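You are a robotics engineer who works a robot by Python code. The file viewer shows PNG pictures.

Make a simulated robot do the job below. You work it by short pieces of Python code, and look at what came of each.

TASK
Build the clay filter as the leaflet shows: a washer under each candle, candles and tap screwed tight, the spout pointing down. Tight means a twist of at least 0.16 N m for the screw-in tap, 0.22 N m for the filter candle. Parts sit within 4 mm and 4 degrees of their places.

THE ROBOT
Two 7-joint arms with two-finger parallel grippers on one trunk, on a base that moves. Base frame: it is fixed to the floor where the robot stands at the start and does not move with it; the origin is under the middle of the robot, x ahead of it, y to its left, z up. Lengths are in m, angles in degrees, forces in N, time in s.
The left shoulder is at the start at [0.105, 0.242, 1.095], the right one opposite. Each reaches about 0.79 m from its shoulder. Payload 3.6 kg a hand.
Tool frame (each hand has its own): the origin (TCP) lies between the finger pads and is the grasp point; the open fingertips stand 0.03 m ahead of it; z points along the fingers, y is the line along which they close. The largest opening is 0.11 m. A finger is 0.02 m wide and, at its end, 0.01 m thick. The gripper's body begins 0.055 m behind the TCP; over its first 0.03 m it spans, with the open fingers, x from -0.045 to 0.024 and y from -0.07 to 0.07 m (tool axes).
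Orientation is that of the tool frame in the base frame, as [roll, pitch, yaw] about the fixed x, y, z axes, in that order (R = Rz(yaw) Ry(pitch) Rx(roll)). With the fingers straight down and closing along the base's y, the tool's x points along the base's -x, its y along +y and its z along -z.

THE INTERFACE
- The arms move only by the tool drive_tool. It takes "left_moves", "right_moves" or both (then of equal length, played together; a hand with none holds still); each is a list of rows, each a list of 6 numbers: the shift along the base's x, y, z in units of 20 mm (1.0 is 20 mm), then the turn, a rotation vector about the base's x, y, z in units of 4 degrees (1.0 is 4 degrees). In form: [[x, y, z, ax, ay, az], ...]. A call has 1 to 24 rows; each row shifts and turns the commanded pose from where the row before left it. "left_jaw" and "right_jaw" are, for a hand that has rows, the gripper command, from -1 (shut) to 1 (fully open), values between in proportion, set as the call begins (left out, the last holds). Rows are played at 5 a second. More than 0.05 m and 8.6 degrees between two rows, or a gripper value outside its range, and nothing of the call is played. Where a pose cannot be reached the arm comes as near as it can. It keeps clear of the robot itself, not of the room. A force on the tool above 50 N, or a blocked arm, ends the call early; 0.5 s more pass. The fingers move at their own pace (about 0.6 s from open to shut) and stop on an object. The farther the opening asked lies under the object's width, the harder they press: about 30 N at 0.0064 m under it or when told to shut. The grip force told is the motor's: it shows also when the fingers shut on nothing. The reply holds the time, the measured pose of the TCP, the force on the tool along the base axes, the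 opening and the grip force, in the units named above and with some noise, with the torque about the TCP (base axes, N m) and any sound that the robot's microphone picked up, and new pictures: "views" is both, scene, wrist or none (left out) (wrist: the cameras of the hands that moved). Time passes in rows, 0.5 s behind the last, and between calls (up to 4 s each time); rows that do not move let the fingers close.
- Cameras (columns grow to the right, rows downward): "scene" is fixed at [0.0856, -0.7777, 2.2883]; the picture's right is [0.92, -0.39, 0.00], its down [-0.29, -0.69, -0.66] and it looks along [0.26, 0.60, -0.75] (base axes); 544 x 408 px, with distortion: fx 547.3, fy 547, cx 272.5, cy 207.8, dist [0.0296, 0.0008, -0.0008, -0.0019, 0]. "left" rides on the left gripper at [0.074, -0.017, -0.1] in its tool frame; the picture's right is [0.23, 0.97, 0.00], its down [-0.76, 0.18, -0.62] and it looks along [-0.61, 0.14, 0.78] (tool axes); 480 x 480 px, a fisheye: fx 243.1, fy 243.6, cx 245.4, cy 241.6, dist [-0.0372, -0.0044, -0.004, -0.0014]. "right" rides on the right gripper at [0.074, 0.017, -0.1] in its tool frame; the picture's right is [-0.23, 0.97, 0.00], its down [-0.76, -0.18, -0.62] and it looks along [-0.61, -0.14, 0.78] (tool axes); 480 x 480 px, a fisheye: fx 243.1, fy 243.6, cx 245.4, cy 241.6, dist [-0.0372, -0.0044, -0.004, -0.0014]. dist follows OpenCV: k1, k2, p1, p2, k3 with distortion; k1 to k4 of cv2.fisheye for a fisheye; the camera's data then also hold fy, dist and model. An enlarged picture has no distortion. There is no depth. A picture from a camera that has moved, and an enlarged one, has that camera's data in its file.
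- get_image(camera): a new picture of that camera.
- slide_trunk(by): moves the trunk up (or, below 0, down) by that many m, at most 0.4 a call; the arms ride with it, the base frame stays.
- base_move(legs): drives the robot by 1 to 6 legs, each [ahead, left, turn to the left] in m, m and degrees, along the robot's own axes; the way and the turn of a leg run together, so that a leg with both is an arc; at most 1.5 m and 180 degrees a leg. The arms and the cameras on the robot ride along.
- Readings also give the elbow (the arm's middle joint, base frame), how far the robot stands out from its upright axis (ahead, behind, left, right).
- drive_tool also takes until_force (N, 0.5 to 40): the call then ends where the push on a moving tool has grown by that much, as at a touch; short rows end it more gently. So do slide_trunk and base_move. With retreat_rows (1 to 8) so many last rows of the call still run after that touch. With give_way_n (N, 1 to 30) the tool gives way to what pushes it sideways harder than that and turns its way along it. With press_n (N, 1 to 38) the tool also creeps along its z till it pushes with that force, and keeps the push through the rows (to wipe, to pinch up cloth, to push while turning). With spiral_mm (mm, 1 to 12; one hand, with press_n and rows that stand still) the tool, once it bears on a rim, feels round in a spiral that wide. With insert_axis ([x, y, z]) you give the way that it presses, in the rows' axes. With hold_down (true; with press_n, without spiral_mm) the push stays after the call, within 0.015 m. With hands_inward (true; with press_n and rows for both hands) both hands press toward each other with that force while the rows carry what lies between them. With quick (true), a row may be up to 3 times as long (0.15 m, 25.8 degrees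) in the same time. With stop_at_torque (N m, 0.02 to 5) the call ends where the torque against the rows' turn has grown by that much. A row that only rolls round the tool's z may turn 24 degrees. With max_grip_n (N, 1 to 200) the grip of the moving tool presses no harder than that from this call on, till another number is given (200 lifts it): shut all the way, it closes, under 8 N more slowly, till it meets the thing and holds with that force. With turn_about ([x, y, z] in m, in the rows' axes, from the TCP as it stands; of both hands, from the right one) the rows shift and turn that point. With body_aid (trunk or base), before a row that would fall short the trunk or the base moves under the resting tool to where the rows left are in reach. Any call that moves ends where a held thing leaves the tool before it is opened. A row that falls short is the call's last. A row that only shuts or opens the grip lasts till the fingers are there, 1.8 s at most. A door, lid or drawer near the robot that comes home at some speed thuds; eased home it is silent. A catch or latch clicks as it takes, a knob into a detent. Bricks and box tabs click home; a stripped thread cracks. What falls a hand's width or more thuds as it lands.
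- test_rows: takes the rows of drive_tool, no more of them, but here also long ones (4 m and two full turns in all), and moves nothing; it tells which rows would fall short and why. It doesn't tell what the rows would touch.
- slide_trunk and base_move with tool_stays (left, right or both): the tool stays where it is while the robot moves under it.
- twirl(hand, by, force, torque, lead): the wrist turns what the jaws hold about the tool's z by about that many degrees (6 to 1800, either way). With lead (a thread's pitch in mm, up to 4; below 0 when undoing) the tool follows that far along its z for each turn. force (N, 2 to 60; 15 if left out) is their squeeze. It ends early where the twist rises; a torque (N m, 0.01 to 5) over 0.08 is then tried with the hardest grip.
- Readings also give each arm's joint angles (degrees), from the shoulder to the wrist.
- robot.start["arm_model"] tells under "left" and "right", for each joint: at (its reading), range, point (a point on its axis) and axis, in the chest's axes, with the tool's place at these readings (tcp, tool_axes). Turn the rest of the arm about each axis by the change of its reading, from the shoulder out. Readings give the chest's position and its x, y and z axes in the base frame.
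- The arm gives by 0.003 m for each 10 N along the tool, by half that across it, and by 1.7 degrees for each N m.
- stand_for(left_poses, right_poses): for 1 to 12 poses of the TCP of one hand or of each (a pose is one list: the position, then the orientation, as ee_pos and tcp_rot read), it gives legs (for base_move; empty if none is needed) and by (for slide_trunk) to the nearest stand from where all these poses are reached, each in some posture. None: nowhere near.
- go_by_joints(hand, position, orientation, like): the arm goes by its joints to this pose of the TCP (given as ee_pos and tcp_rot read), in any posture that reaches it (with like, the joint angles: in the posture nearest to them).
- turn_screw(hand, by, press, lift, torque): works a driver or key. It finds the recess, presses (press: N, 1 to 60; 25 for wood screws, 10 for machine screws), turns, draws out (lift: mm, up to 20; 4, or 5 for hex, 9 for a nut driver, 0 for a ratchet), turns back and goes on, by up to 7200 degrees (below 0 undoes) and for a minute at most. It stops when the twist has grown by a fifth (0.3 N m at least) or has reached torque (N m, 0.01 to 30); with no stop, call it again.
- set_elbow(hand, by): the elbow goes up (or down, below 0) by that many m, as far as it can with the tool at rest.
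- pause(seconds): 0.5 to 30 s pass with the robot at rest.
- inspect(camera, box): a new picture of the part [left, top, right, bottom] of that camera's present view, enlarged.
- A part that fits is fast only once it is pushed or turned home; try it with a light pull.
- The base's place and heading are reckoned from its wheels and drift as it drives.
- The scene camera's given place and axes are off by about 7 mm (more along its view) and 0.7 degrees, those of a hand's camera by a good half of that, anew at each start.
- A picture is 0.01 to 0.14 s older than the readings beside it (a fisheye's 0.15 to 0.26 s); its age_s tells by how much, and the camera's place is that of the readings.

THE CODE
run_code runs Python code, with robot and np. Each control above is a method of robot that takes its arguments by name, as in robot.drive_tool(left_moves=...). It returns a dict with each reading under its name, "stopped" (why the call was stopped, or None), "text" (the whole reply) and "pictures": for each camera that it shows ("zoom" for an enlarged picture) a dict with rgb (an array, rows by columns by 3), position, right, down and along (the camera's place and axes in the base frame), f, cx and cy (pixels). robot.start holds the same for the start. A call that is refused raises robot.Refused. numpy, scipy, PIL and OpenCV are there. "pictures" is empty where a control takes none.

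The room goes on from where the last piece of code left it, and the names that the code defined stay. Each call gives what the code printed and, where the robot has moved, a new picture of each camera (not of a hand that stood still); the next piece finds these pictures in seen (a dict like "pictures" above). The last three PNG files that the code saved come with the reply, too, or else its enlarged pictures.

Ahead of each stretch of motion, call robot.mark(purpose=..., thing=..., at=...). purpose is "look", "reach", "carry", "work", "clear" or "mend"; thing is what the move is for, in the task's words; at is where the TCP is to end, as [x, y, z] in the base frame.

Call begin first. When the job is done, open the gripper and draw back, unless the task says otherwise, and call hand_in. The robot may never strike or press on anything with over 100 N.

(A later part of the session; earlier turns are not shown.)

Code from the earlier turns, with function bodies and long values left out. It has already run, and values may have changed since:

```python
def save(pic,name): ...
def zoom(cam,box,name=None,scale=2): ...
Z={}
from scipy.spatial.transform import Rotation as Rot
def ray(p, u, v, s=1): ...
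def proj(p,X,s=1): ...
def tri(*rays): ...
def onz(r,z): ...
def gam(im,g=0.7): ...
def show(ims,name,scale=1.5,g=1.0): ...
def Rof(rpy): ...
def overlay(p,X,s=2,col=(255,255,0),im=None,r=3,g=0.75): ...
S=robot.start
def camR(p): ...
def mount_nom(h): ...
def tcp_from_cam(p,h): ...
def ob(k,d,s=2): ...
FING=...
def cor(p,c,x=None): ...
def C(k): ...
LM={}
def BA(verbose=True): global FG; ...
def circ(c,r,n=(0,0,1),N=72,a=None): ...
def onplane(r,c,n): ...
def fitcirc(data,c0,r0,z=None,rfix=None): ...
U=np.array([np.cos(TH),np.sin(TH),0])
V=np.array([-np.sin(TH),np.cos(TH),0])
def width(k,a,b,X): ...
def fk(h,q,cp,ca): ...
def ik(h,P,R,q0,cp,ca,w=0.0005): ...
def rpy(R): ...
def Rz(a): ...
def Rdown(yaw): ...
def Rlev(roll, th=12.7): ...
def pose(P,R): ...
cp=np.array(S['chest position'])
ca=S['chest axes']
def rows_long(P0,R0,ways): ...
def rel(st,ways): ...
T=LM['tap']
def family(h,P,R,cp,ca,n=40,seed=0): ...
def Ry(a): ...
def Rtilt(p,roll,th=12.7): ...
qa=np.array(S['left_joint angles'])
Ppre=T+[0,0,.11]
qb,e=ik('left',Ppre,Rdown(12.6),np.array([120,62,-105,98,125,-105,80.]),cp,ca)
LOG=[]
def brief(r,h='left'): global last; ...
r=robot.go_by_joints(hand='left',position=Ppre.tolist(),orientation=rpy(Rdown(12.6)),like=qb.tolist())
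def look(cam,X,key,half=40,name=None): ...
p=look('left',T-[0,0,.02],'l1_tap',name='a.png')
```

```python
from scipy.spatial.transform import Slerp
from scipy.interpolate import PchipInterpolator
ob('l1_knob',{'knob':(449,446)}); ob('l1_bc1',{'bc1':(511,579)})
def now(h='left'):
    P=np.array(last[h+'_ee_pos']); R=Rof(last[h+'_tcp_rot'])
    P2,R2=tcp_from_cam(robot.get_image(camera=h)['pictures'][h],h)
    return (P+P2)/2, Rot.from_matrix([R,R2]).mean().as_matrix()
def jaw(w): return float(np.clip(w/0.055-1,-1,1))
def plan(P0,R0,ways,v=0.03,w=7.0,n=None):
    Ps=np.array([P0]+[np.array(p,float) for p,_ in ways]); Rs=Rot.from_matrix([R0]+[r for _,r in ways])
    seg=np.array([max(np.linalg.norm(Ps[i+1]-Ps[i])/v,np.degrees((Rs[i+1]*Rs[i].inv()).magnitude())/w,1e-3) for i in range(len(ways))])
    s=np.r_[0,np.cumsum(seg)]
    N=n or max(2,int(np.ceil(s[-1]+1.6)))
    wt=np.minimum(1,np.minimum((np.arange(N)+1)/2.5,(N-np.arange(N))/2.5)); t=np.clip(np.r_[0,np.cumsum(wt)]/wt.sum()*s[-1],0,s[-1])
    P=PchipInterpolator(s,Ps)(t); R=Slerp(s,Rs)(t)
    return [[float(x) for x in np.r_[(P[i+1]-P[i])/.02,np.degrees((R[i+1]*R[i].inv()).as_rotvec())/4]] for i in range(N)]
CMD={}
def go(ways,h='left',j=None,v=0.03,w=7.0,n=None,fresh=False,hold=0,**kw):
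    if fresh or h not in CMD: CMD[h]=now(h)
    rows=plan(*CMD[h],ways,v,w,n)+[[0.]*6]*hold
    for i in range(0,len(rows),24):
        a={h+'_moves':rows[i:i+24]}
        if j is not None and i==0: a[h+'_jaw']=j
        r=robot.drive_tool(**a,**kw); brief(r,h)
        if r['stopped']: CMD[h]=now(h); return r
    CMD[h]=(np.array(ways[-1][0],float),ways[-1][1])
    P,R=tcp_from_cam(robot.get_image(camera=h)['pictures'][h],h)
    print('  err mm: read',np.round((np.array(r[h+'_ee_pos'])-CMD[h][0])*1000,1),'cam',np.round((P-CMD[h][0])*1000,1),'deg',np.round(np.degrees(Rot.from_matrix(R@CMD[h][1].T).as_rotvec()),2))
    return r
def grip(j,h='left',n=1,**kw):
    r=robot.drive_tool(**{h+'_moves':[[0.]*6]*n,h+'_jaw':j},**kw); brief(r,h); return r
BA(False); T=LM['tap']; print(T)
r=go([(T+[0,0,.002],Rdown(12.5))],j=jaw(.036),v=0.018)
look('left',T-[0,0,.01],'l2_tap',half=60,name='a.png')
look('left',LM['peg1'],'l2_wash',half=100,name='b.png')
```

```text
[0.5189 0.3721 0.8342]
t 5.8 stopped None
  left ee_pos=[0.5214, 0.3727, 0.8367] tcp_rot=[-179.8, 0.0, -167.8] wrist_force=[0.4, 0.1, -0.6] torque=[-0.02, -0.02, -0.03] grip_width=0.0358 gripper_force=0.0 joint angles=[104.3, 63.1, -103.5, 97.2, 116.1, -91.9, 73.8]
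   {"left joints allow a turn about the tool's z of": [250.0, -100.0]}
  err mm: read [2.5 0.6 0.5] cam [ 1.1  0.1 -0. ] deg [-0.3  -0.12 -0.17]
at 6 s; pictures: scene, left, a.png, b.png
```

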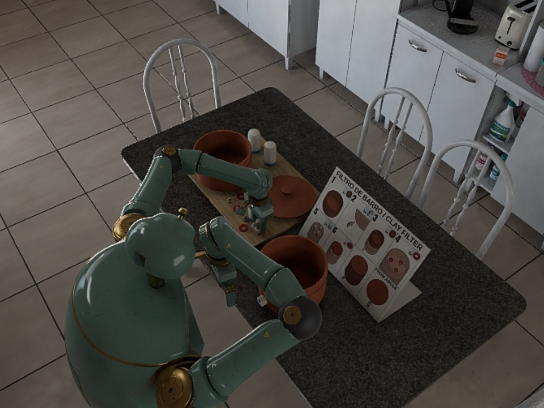

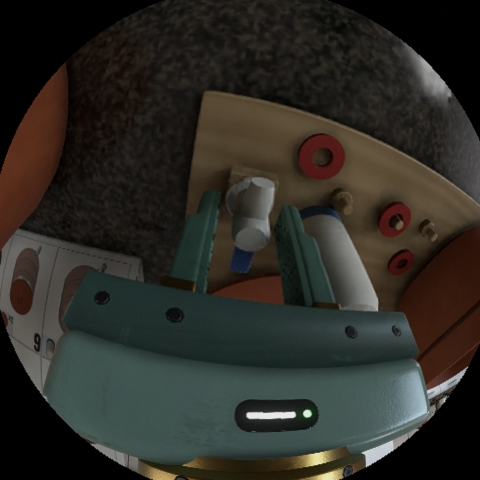

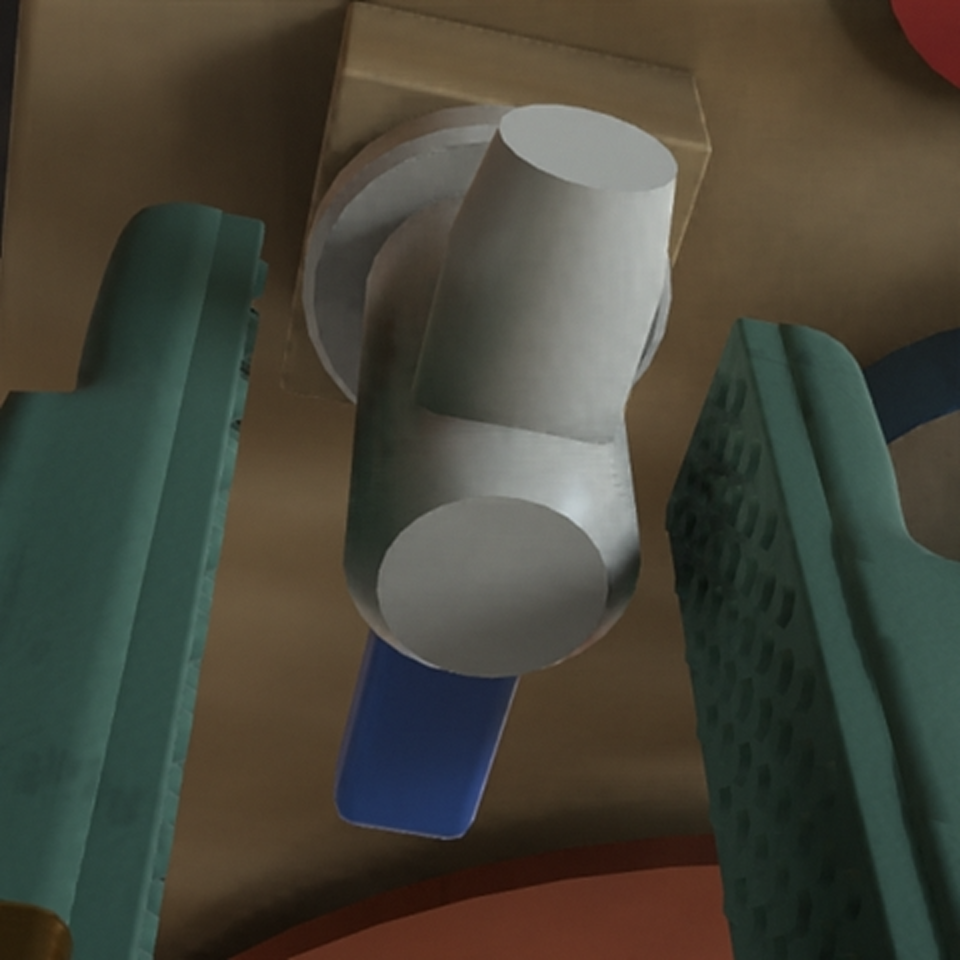

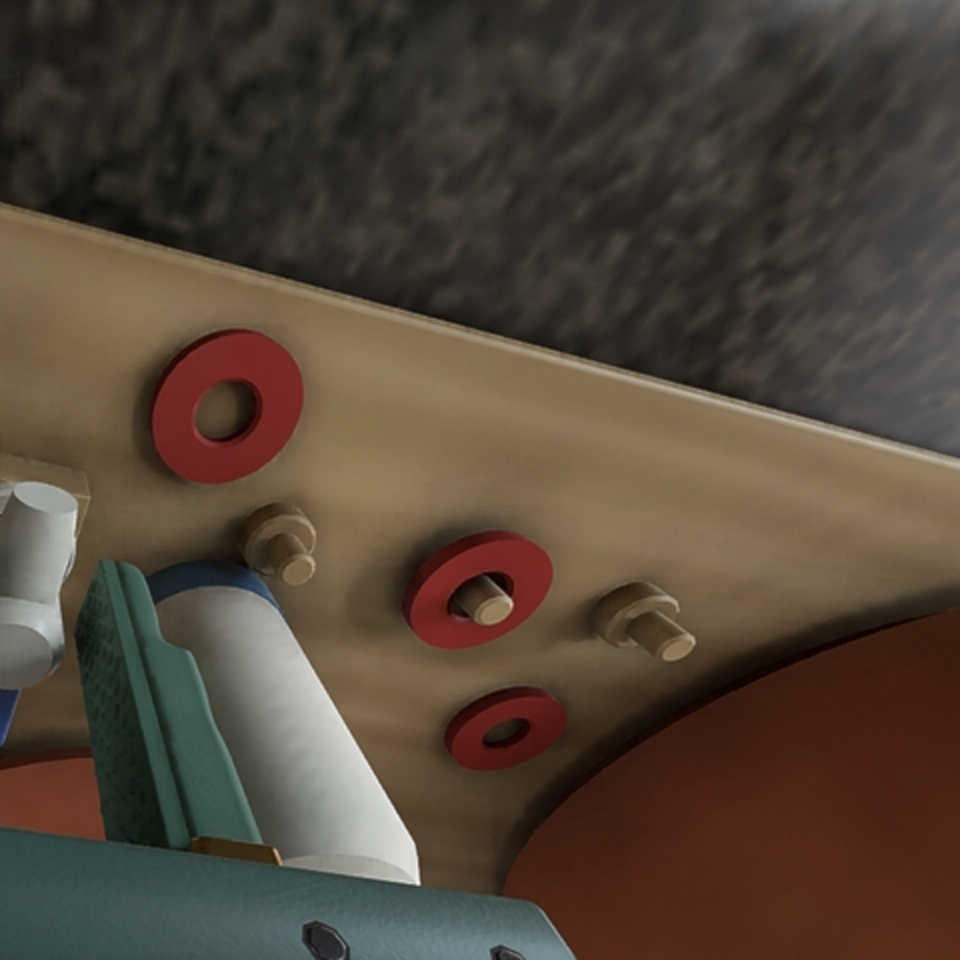

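```python
ob('l2_tap',{'tap':(493,588),'spout':(588,148),'blk':(339,70),'blkb':(351,1)})
ob('l2_wash',{'washC':(228,410),'peg1':(298,570),'peg2':(494,611),'peg3':(678,647),'washA':(509,733)})
FING+= [('l2_tap',266,221,1,-1,.018),('l2_tap',737,318,1,1,.018),('l2_tap',667,515,-1,1,.018)]
BA()
def intool(X,k,h='left'):
    P,R=tcp_from_cam(Z[k],h); return R.T@(np.array(X)-P)
print(intool(LM['tap'],'l2_tap'),intool(LM['spout'],'l2_tap'))
print(last['text'])
```

```text
s [-0.6005 -1.617   8.7043] [ 0.4454 -0.046  -0.5315]
l [-1.3184 -3.6636  0.976 ] [-0.1633 -0.4831  0.3463]
r [0.5575 0.2929 1.4861] [ 0.0605 -0.0389 -0.0271]
finger [0.0009 0.0299 0.0099] rms 0.5531338453913683 0.29570515273195325
bc1 [0.4666 0.316  0.773 ] [0.5 0.4 1.1]
blk [0.5078 0.3539 0.7889] [0.5 0.3 1.1]
blkb [0.5079 0.354  0.7732] [0.5 0.3 1.1]
boss [0.407  0.0811 0.8117] [0.7 0.4 1.3]
c1 [0.5301 0.4382 0.866 ] [0.6 0.5 1.1]
knob [0.6739 0.483  0.821 ] [1.1 0.9 1.5]
peg1 [0.4948 0.439  0.792 ] [0.5 0.4 1.1]
peg2 [0.483  0.4923 0.7919] [0.5 0.5 1.1]
peg3 [0.4709 0.5462 0.7919] [0.5 0.6 1.1]
spout [0.4924 0.3668 0.8221] [0.5 0.3 1.1]
tap [0.5196 0.3728 0.8337] [0.5 0.3 1.1]
washA [0.5188 0.5529 0.7779] [0.6 0.6 1.1]
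washC [0.4731 0.4064 0.7779] [0.5 0.4 1.1]
[0.0002 0.0007 0.0024] [0.0281 0.0006 0.0141]
t: 5.8
left_ee_pos: [0.5214, 0.3727, 0.8367]
left_tcp_rot: [-179.8, 0.0, -167.8]
left_wrist_force: [0.4, 0.1, -0.6]
left_torque: [-0.02, -0.02, -0.03]
left_grip_width: 0.0358
left_gripper_force: 0.0
left_joint angles: [104.3, 63.1, -103.5, 97.2, 116.1, -91.9, 73.8]
left_elbow: [0.2703, 0.5078, 1.09]
right_ee_pos: [0.2846, 0.0283, 1.0704]
right_tcp_rot: [179.9, -0.1, 179.9]
right_wrist_force: [-0.5, 0.1, -0.4]
right_torque: [-0.01, 0.02, -0.01]
right_grip_width: 0.1102
right_gripper_force: 0.1
right_joint angles: [133.7, 6.3, -79.7, 117.1, -91.0, 106.2, -100.8]
right_elbow: [0.3739, -0.2464, 1.2573]
left joints allow a turn about the tool's z of: [250.0, -100.0]
trunk travel left (down, up): [-0.213, 0.55]
robot x, y, heading: [-0.0027, -0.0018, 0.0]
stands out: [0.578, 0.27, 0.576, 0.314]
chest position: [0.0859, -0.0002, 1.1004]
chest axes: [[0.9716, 0.0, -0.2364], [0.0, 1.0, -0.0002], [0.2364, 0.0002, 0.9716]]
at 6 s; pictures: none, as the robot has not moved
```

```python
P0,R0=CMD['left']
r=go([(P0+V*0.0005,R0)],j=-1,n=1,hold=2)
robot.mark(purpose='carry',thing='screw-in tap',at=(LM['boss']-U*0.06).tolist())
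P0,R0=CMD['left']
r=go([(P0+[0,0,.025],R0),(P0+[-.02,-.008,.06],R0)],v=0.012)
look('left',CMD['left'][0]-[0,0,.012],'l3_tap',half=60,name='a.png')
look('scene',CMD['left'][0]-[0,0,.03],'s3_tap',half=26,name='b.png')
look('right',CMD['left'][0]-[0,0,.03],'r3_tap',half=35,name='c.png')
rc=cor(S['pictures']['right'],'r')
for uv in ((143,88),(100,115),(120,228),(55,135)): print(onz(ray(rc,*uv),0))
sc=cor(S['pictures']['scene'],'s')
for uv in ((0,407),(60,407),(250,407),(0,300)): print(onz(ray(sc,*uv),0))
```

```text
t 6.7 stopped None
  left ee_pos=[0.5214, 0.3729, 0.8356] tcp_rot=[-179.8, 0.0, -167.8] wrist_force=[0.5, -0.1, 0.5] torque=[0.05, -0.01, 0.02] grip_width=0.0197 gripper_force=29.5 joint angles=[104.3, 63.1, -103.5, 97.1, 116.1, -91.9, 73.7]
   {'left_mean force': [0.05, 0.22, 0.13], 'right_mean force': [0.38, -0.05, -0.38], "left joints allow a turn about the tool's z of": [250.0, -100.0]}
  err mm: read [ 2.6  0.3 -0.6] cam [ 1.6  0.4 -0.2] deg [-0.17 -0.11 -0.26]
t 8.6 stopped None
  left ee_pos=[0.4991, 0.3661, 0.8953] tcp_rot=[-179.7, 0.1, -167.7] wrist_force=[-0.4, 0.0, -0.2] torque=[0.01, -0.01, -0.01] grip_width=0.0197 gripper_force=29.9 joint angles=[112.1, 66.9, -102.4, 104.6, 123.7, -101.8, 81.1]
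   {"left joints allow a turn about the tool's z of": [260.0, -100.0]}
  err mm: read [ 0.3  1.5 -0.9] cam [ 0.1  1.9 -0.9] deg [-0.22 -0.17 -0.19]
[ 0.0817 -0.4353 -0.    ]
[ 0.1083 -0.7247  0.    ]
[ 0.8206 -0.9395  0.    ]
[ 0.0497 -1.1083  0.    ]
[-0.5999  0.4928  0.    ]
[-0.373   0.3965  0.    ]
[0.3571 0.0908 0.    ]
[-0.5606  1.0352  0.    ]
at 9 s; pictures: scene, left, a.png, b.png, c.png
```

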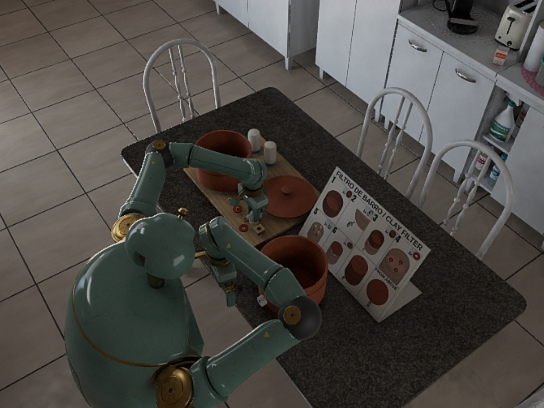

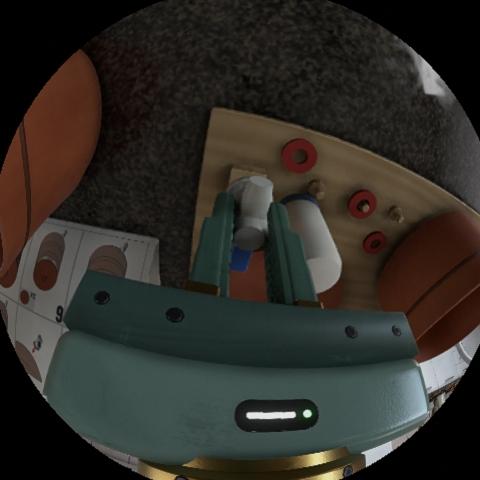

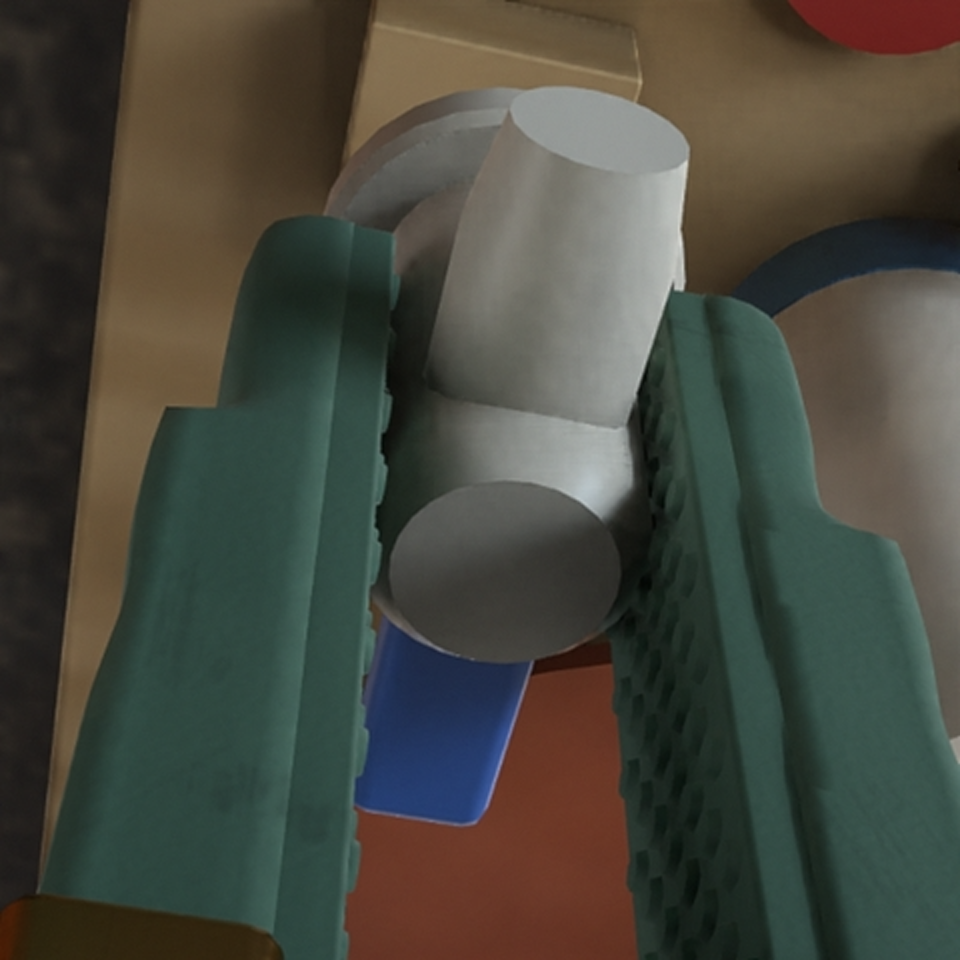

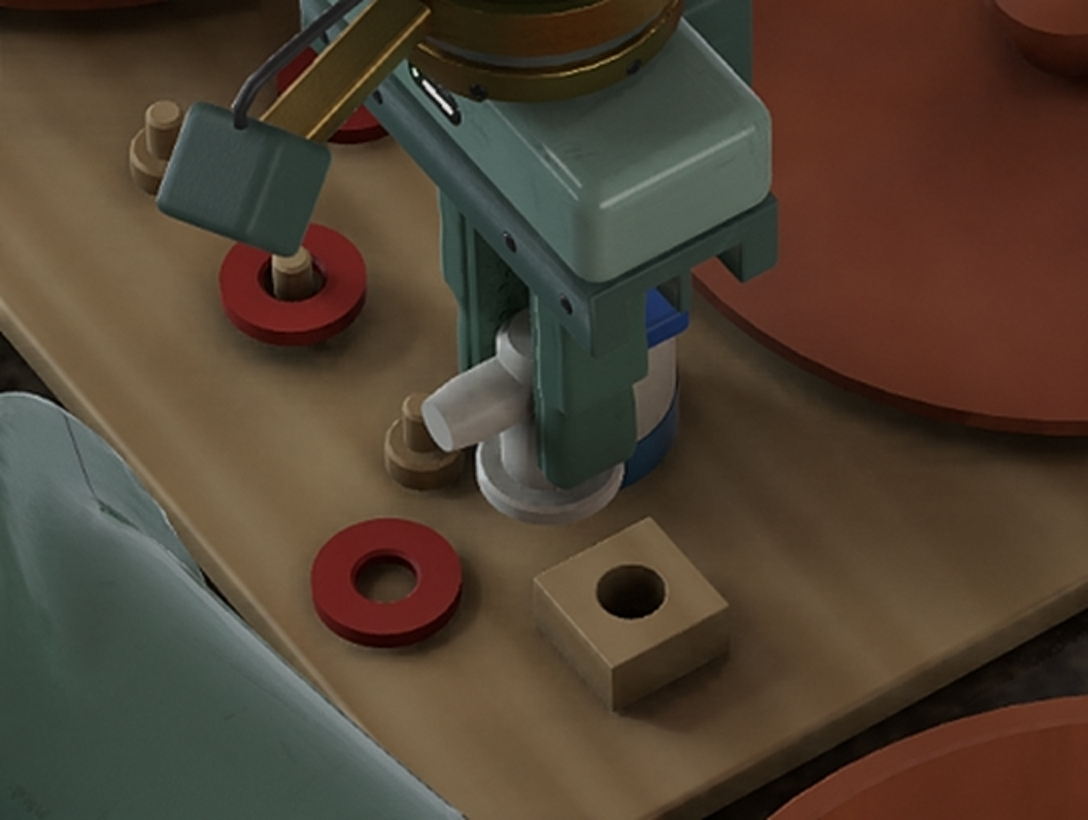

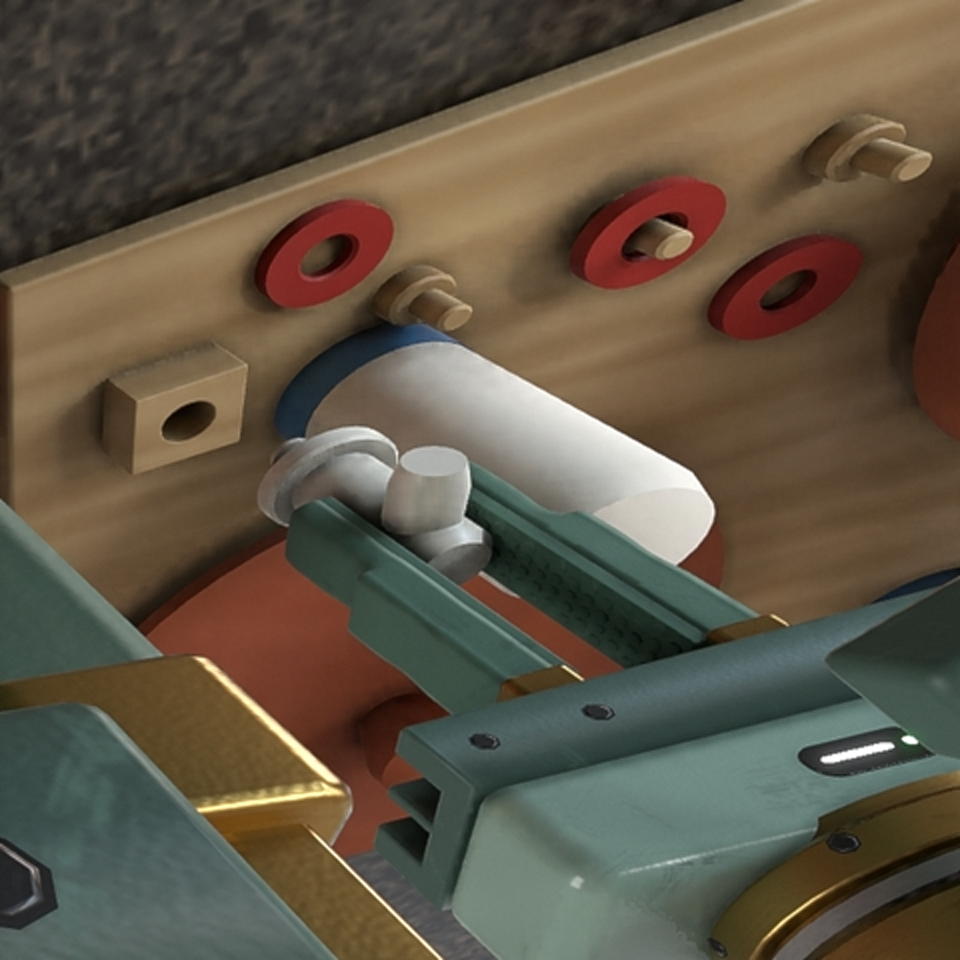

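```python
Z['r_chair']=zoom('right',[20,30,190,200]); show(Z['r_chair']['rgb'],'a.png',2,g=0.6)
show(S['pictures']['left']['rgb'][:200],'b.png',3,g=0.6)
p=robot.get_image(camera='scene')['pictures']['scene']; show(p['rgb'],'c.png',2,g=0.6)
```

```text
at 9 s; pictures: a.png, b.png, c.png
```

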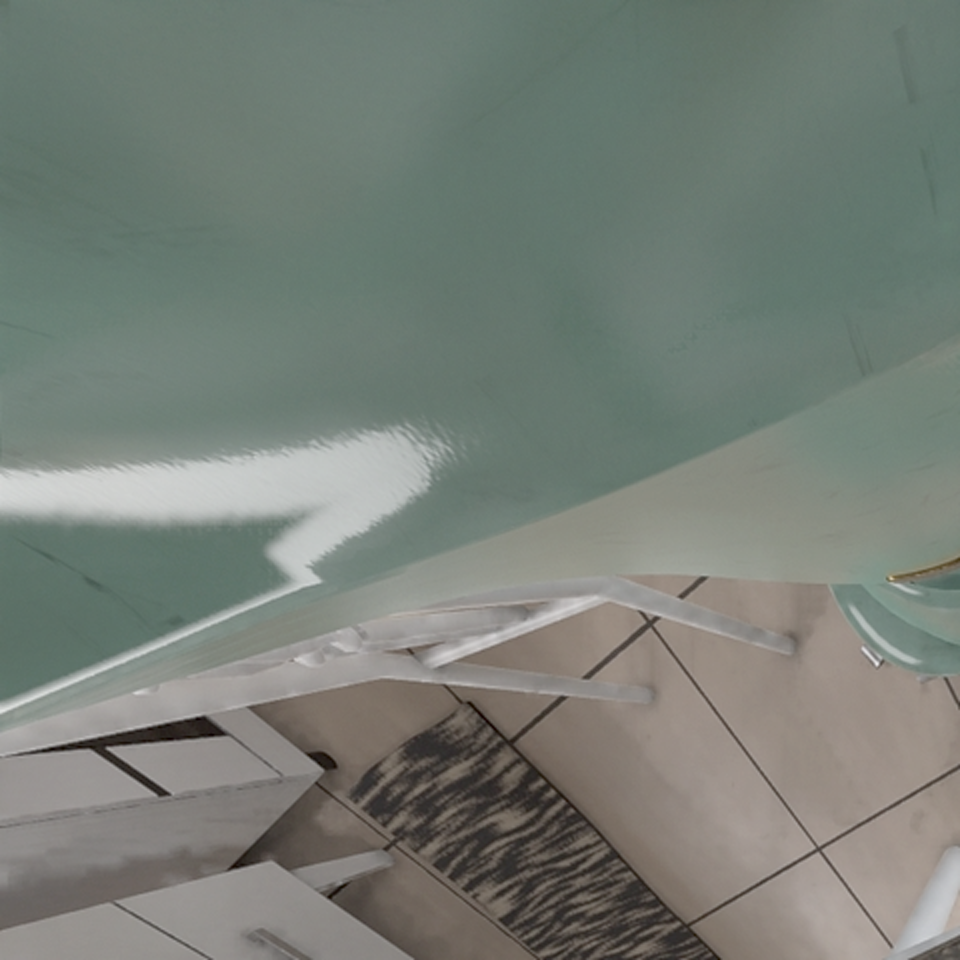

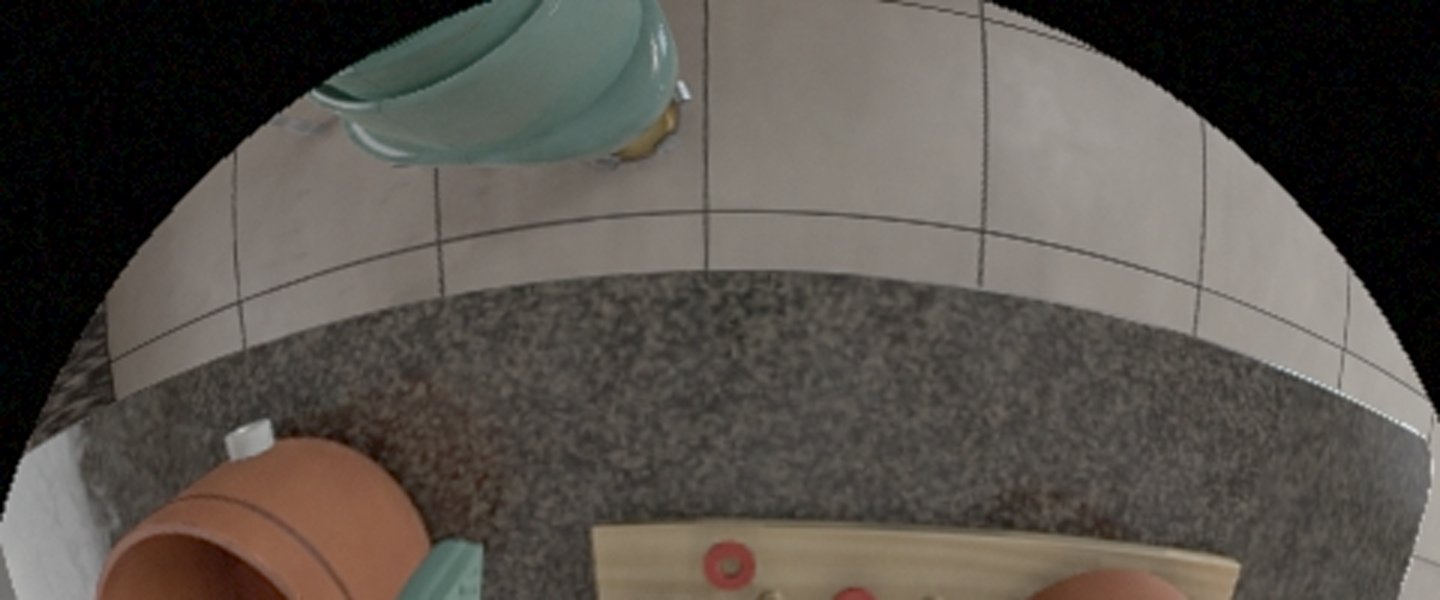

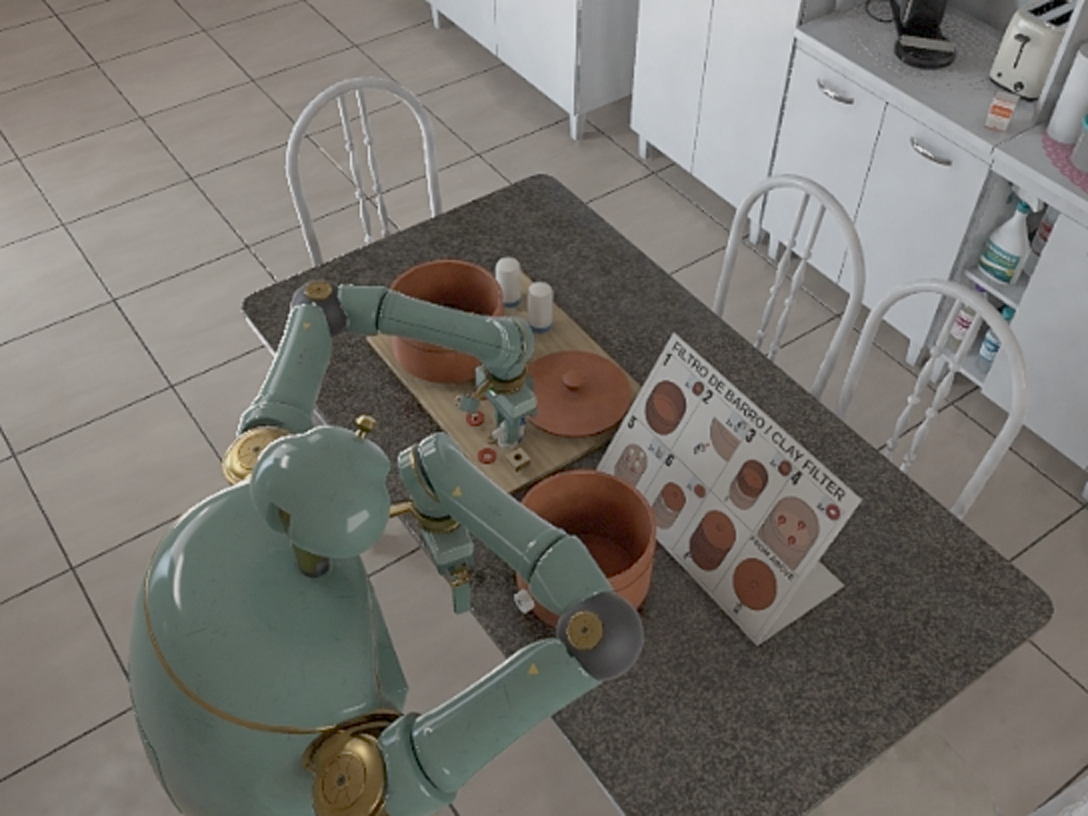

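```python
for uv in ((790,648),(648,694)): print(onz(ray(C('r_chair'),*uv,2),0))
B=LM['boss']
P0,R0=CMD['left']
for st in ([-.22,0,0],[-.26,0,0],[-.25,0,-12]):
  for r1 in (-60,0):
    w=[([.29,.25,.89],Rtilt(35,r1*.1)),(B-U*.11+[0,0.07,.04],Rtilt(70,r1*.5)),(B-U*.10,Rlev(r1))]
    w+=[(B-U*.045,Rlev(r1+a)) for a in range(30,400,30)]
    print(st,r1,robot.test_rows(left_moves=rows_long(P0,R0,rel(st,w)))['text'][:190])
# gripper geometry from right + scene cameras
for n,a,b in (('railcorner',(395,755),(592,356)),('railcorner2',(376,853),(777,262)),('spout',(434,462),(438,424))):
    X,e=tri(ray(C('r3_tap'),*a,2),ray(C('s3_tap'),*b,2)); print(n,intool(X,'l3_tap'),e)
```

```text
[ 0.0876 -0.4172  0.    ]
[ 0.0873 -0.7246  0.    ]
[-0.22, 0, 0] -60 every row is in reach
[-0.22, 0, 0] 0 left hand would fall short: row 16 (row 16: joint 3, 7 at its end (1 is at the shoulder); short by 0.002 m and 19.0 degrees; another posture of the arm reaches the last pose; with body_aid t
[-0.26, 0, 0] -60 every row is in reach
[-0.26, 0, 0] 0 left hand would fall short: row 16 (row 16: joint 3, 7 at its end (1 is at the shoulder); short by 0.001 m and 30.0 degrees; another posture of the arm reaches the last pose; with body_aid t
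[-0.25, 0, -12] -60 every row is in reach
[-0.25, 0, -12] 0 left hand would fall short: row 16 (row 16: joint 3, 7 at its end (1 is at the shoulder); short by 0.001 m and 13.0 degrees; another posture of the arm reaches the last pose; with body_aid t
railcorner [ 0.0274 -0.0638 -0.0656] [2.2, 2.2]
railcorner2 [-0.022  -0.057  -0.0576] [1.1, 1.1]
spout [ 0.0286 -0.0025  0.0122] [1.1, 1.1]
at 9 s; pictures: scene
```

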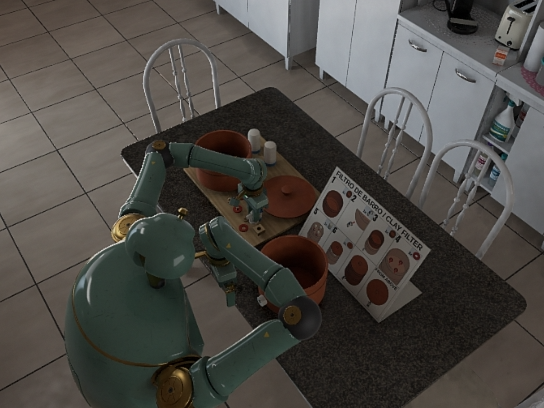

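```python
r=robot.base_move(legs=[[-0.22,0.01,0]]); brief(r,'both'); print(r['robot x, y, heading'],r['chest position'])
look('left',B,'l4_boss',half=40,name='a.png')
look('left',LM['peg1'],'l4_wash',half=80,name='b.png')
look('right',B,'r4_boss',half=40,name='c.png')
```

```text
t 10.8 stopped None
  left ee_pos=[0.2791, 0.3739, 0.8951] tcp_rot=[-180.0, -0.2, -168.0] wrist_force=[0.1, 0.7, -0.3] torque=[-0.02, 0.01, 0.01] grip_width=0.0197 gripper_force=29.9 joint angles=[112.1, 66.6, -102.5, 104.4, 124.1, -102.3, 81.3]
  right ee_pos=[0.0618, 0.0356, 1.0707] tcp_rot=[-180.0, -0.1, 179.8] wrist_force=[-0.4, 0.6, 0.5] torque=[0.0, 0.01, -0.03] grip_width=0.1102 gripper_force=0.1 joint angles=[133.7, 6.3, -79.7, 117.1, -91.0, 106.2, -100.8]
[-0.2259, 0.0031, -0.2] [-0.1353, 0.0096, 1.1]
at 11 s; pictures: scene, right, left, a.png, b.png, c.png
```

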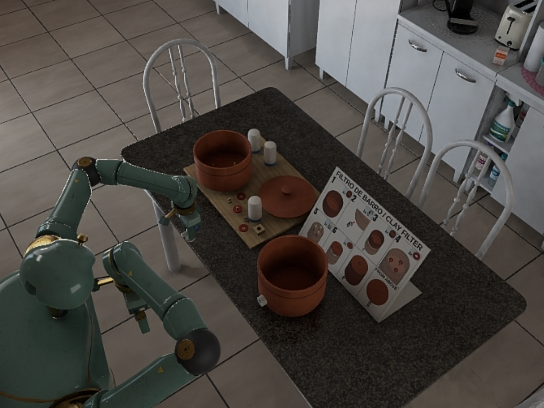

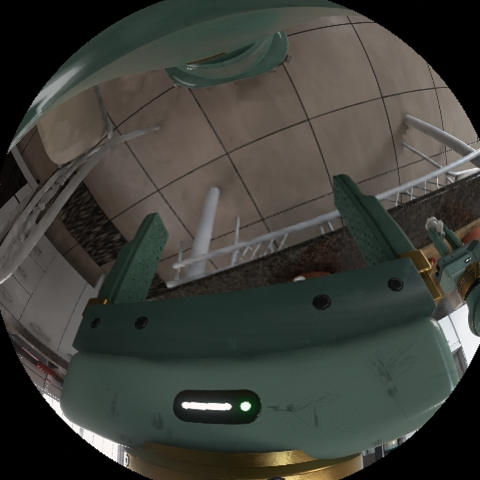

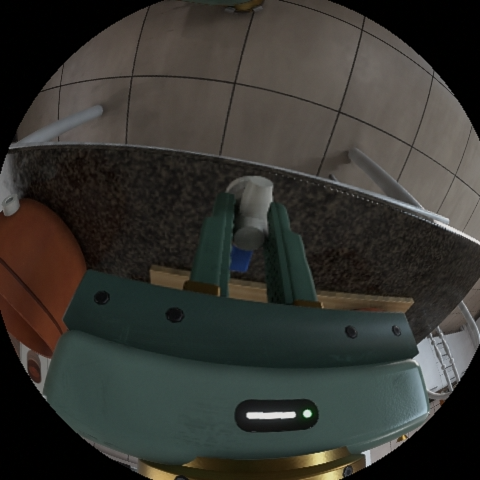

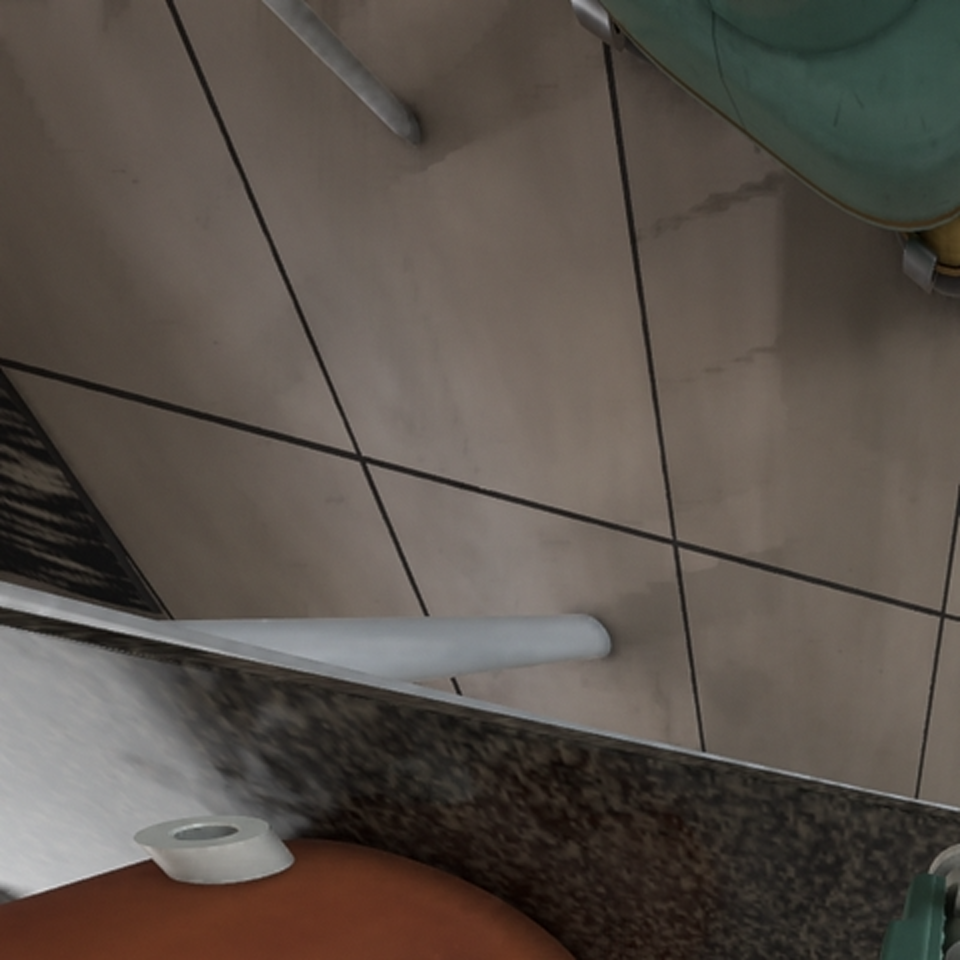

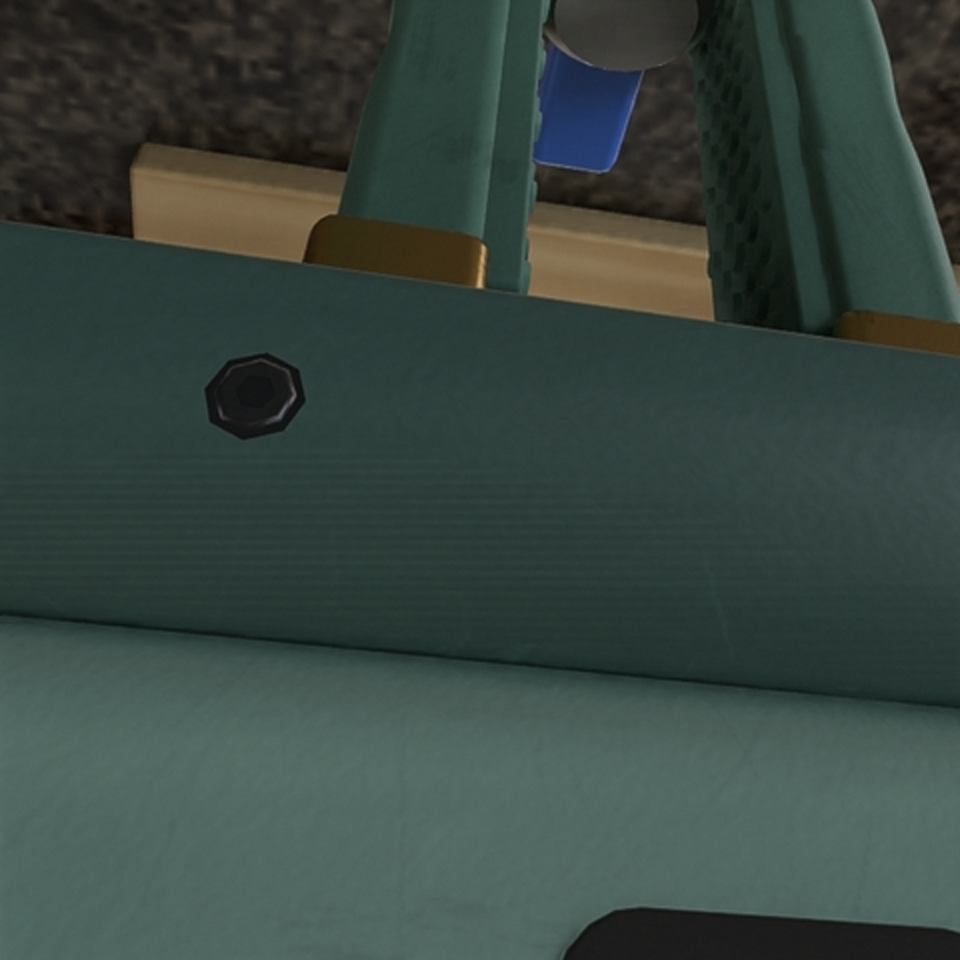

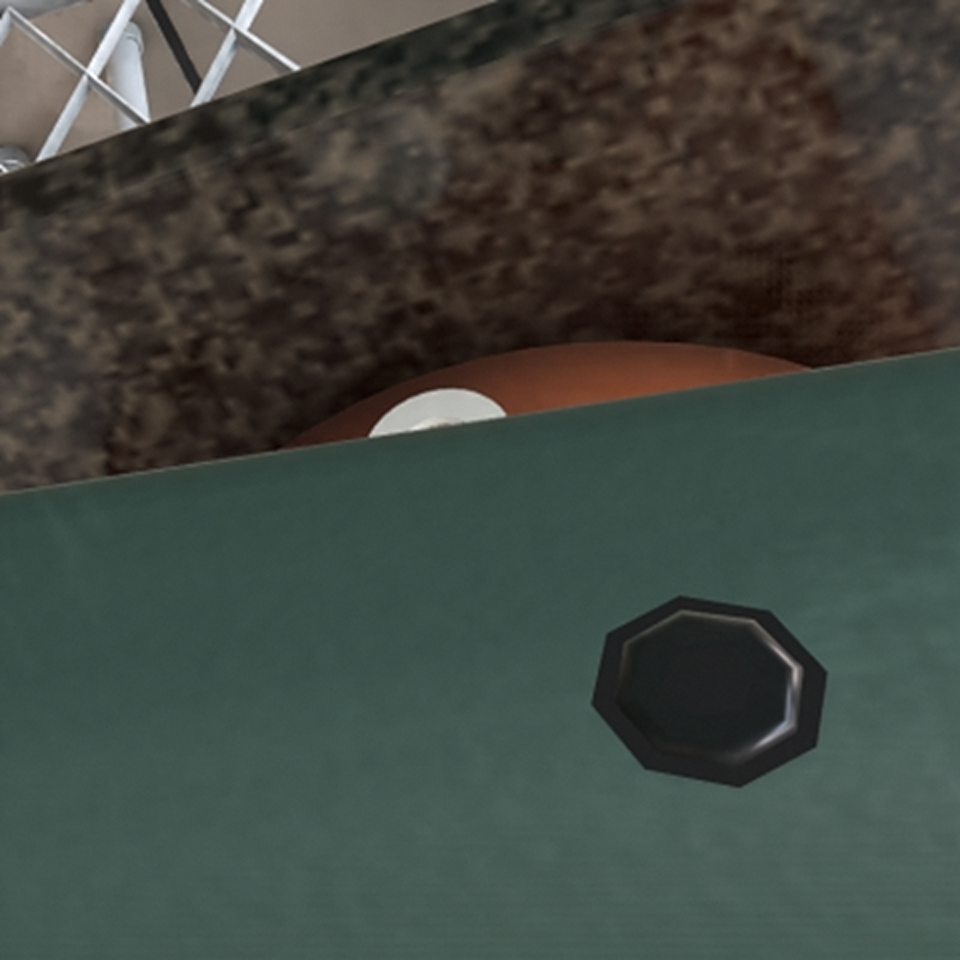

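```python
look('scene',[.5,.69,.86],'s4_up',half=40); look('scene',[.527,.109,.86],'s4_low',half=45); look('scene',B,'s4_boss',half=26); look('scene',LM['knob'],'s4_lid',half=30)
ob('l4_boss',{'boss':(204,832)}); ob('l4_wash',{'bc1':(131,165)})
w=[([.29,.25,.89],Rtilt(35,-6)),(B-U*.11+[0,0.07,.04],Rtilt(70,-30))]
r=go(w,fresh=True,w=6)
look('left',B,'l5_boss',half=40,name='a.png')
look('left',LM['blk'],'l5_blk',half=60,name='b.png')
look('scene',CMD['left'][0]+U*.03,'s5_tap',half=26,name='c.png')
print(last['left_elbow'])
```

```text
t 14.2 stopped None
  left ee_pos=[0.3, 0.128, 0.8517] tcp_rot=[-126.0, 54.3, -107.6] wrist_force=[0.0, 0.4, -0.2] torque=[-0.03, 0.0, 0.01] grip_width=0.0197 gripper_force=30.5 joint angles=[67.2, 29.4, -89.8, 122.4, 32.7, -132.9, 172.5]
   {"left joints allow a turn about the tool's z of": [360.0, -80.0]}
  err mm: read [0.3 0.9 0. ] cam [-2.7  0.5  1.4] deg [-0.08  0.02  0.32]
[0.1102, 0.3751, 0.9247]
at 14 s; pictures: scene, left, a.png, b.png, c.png
```

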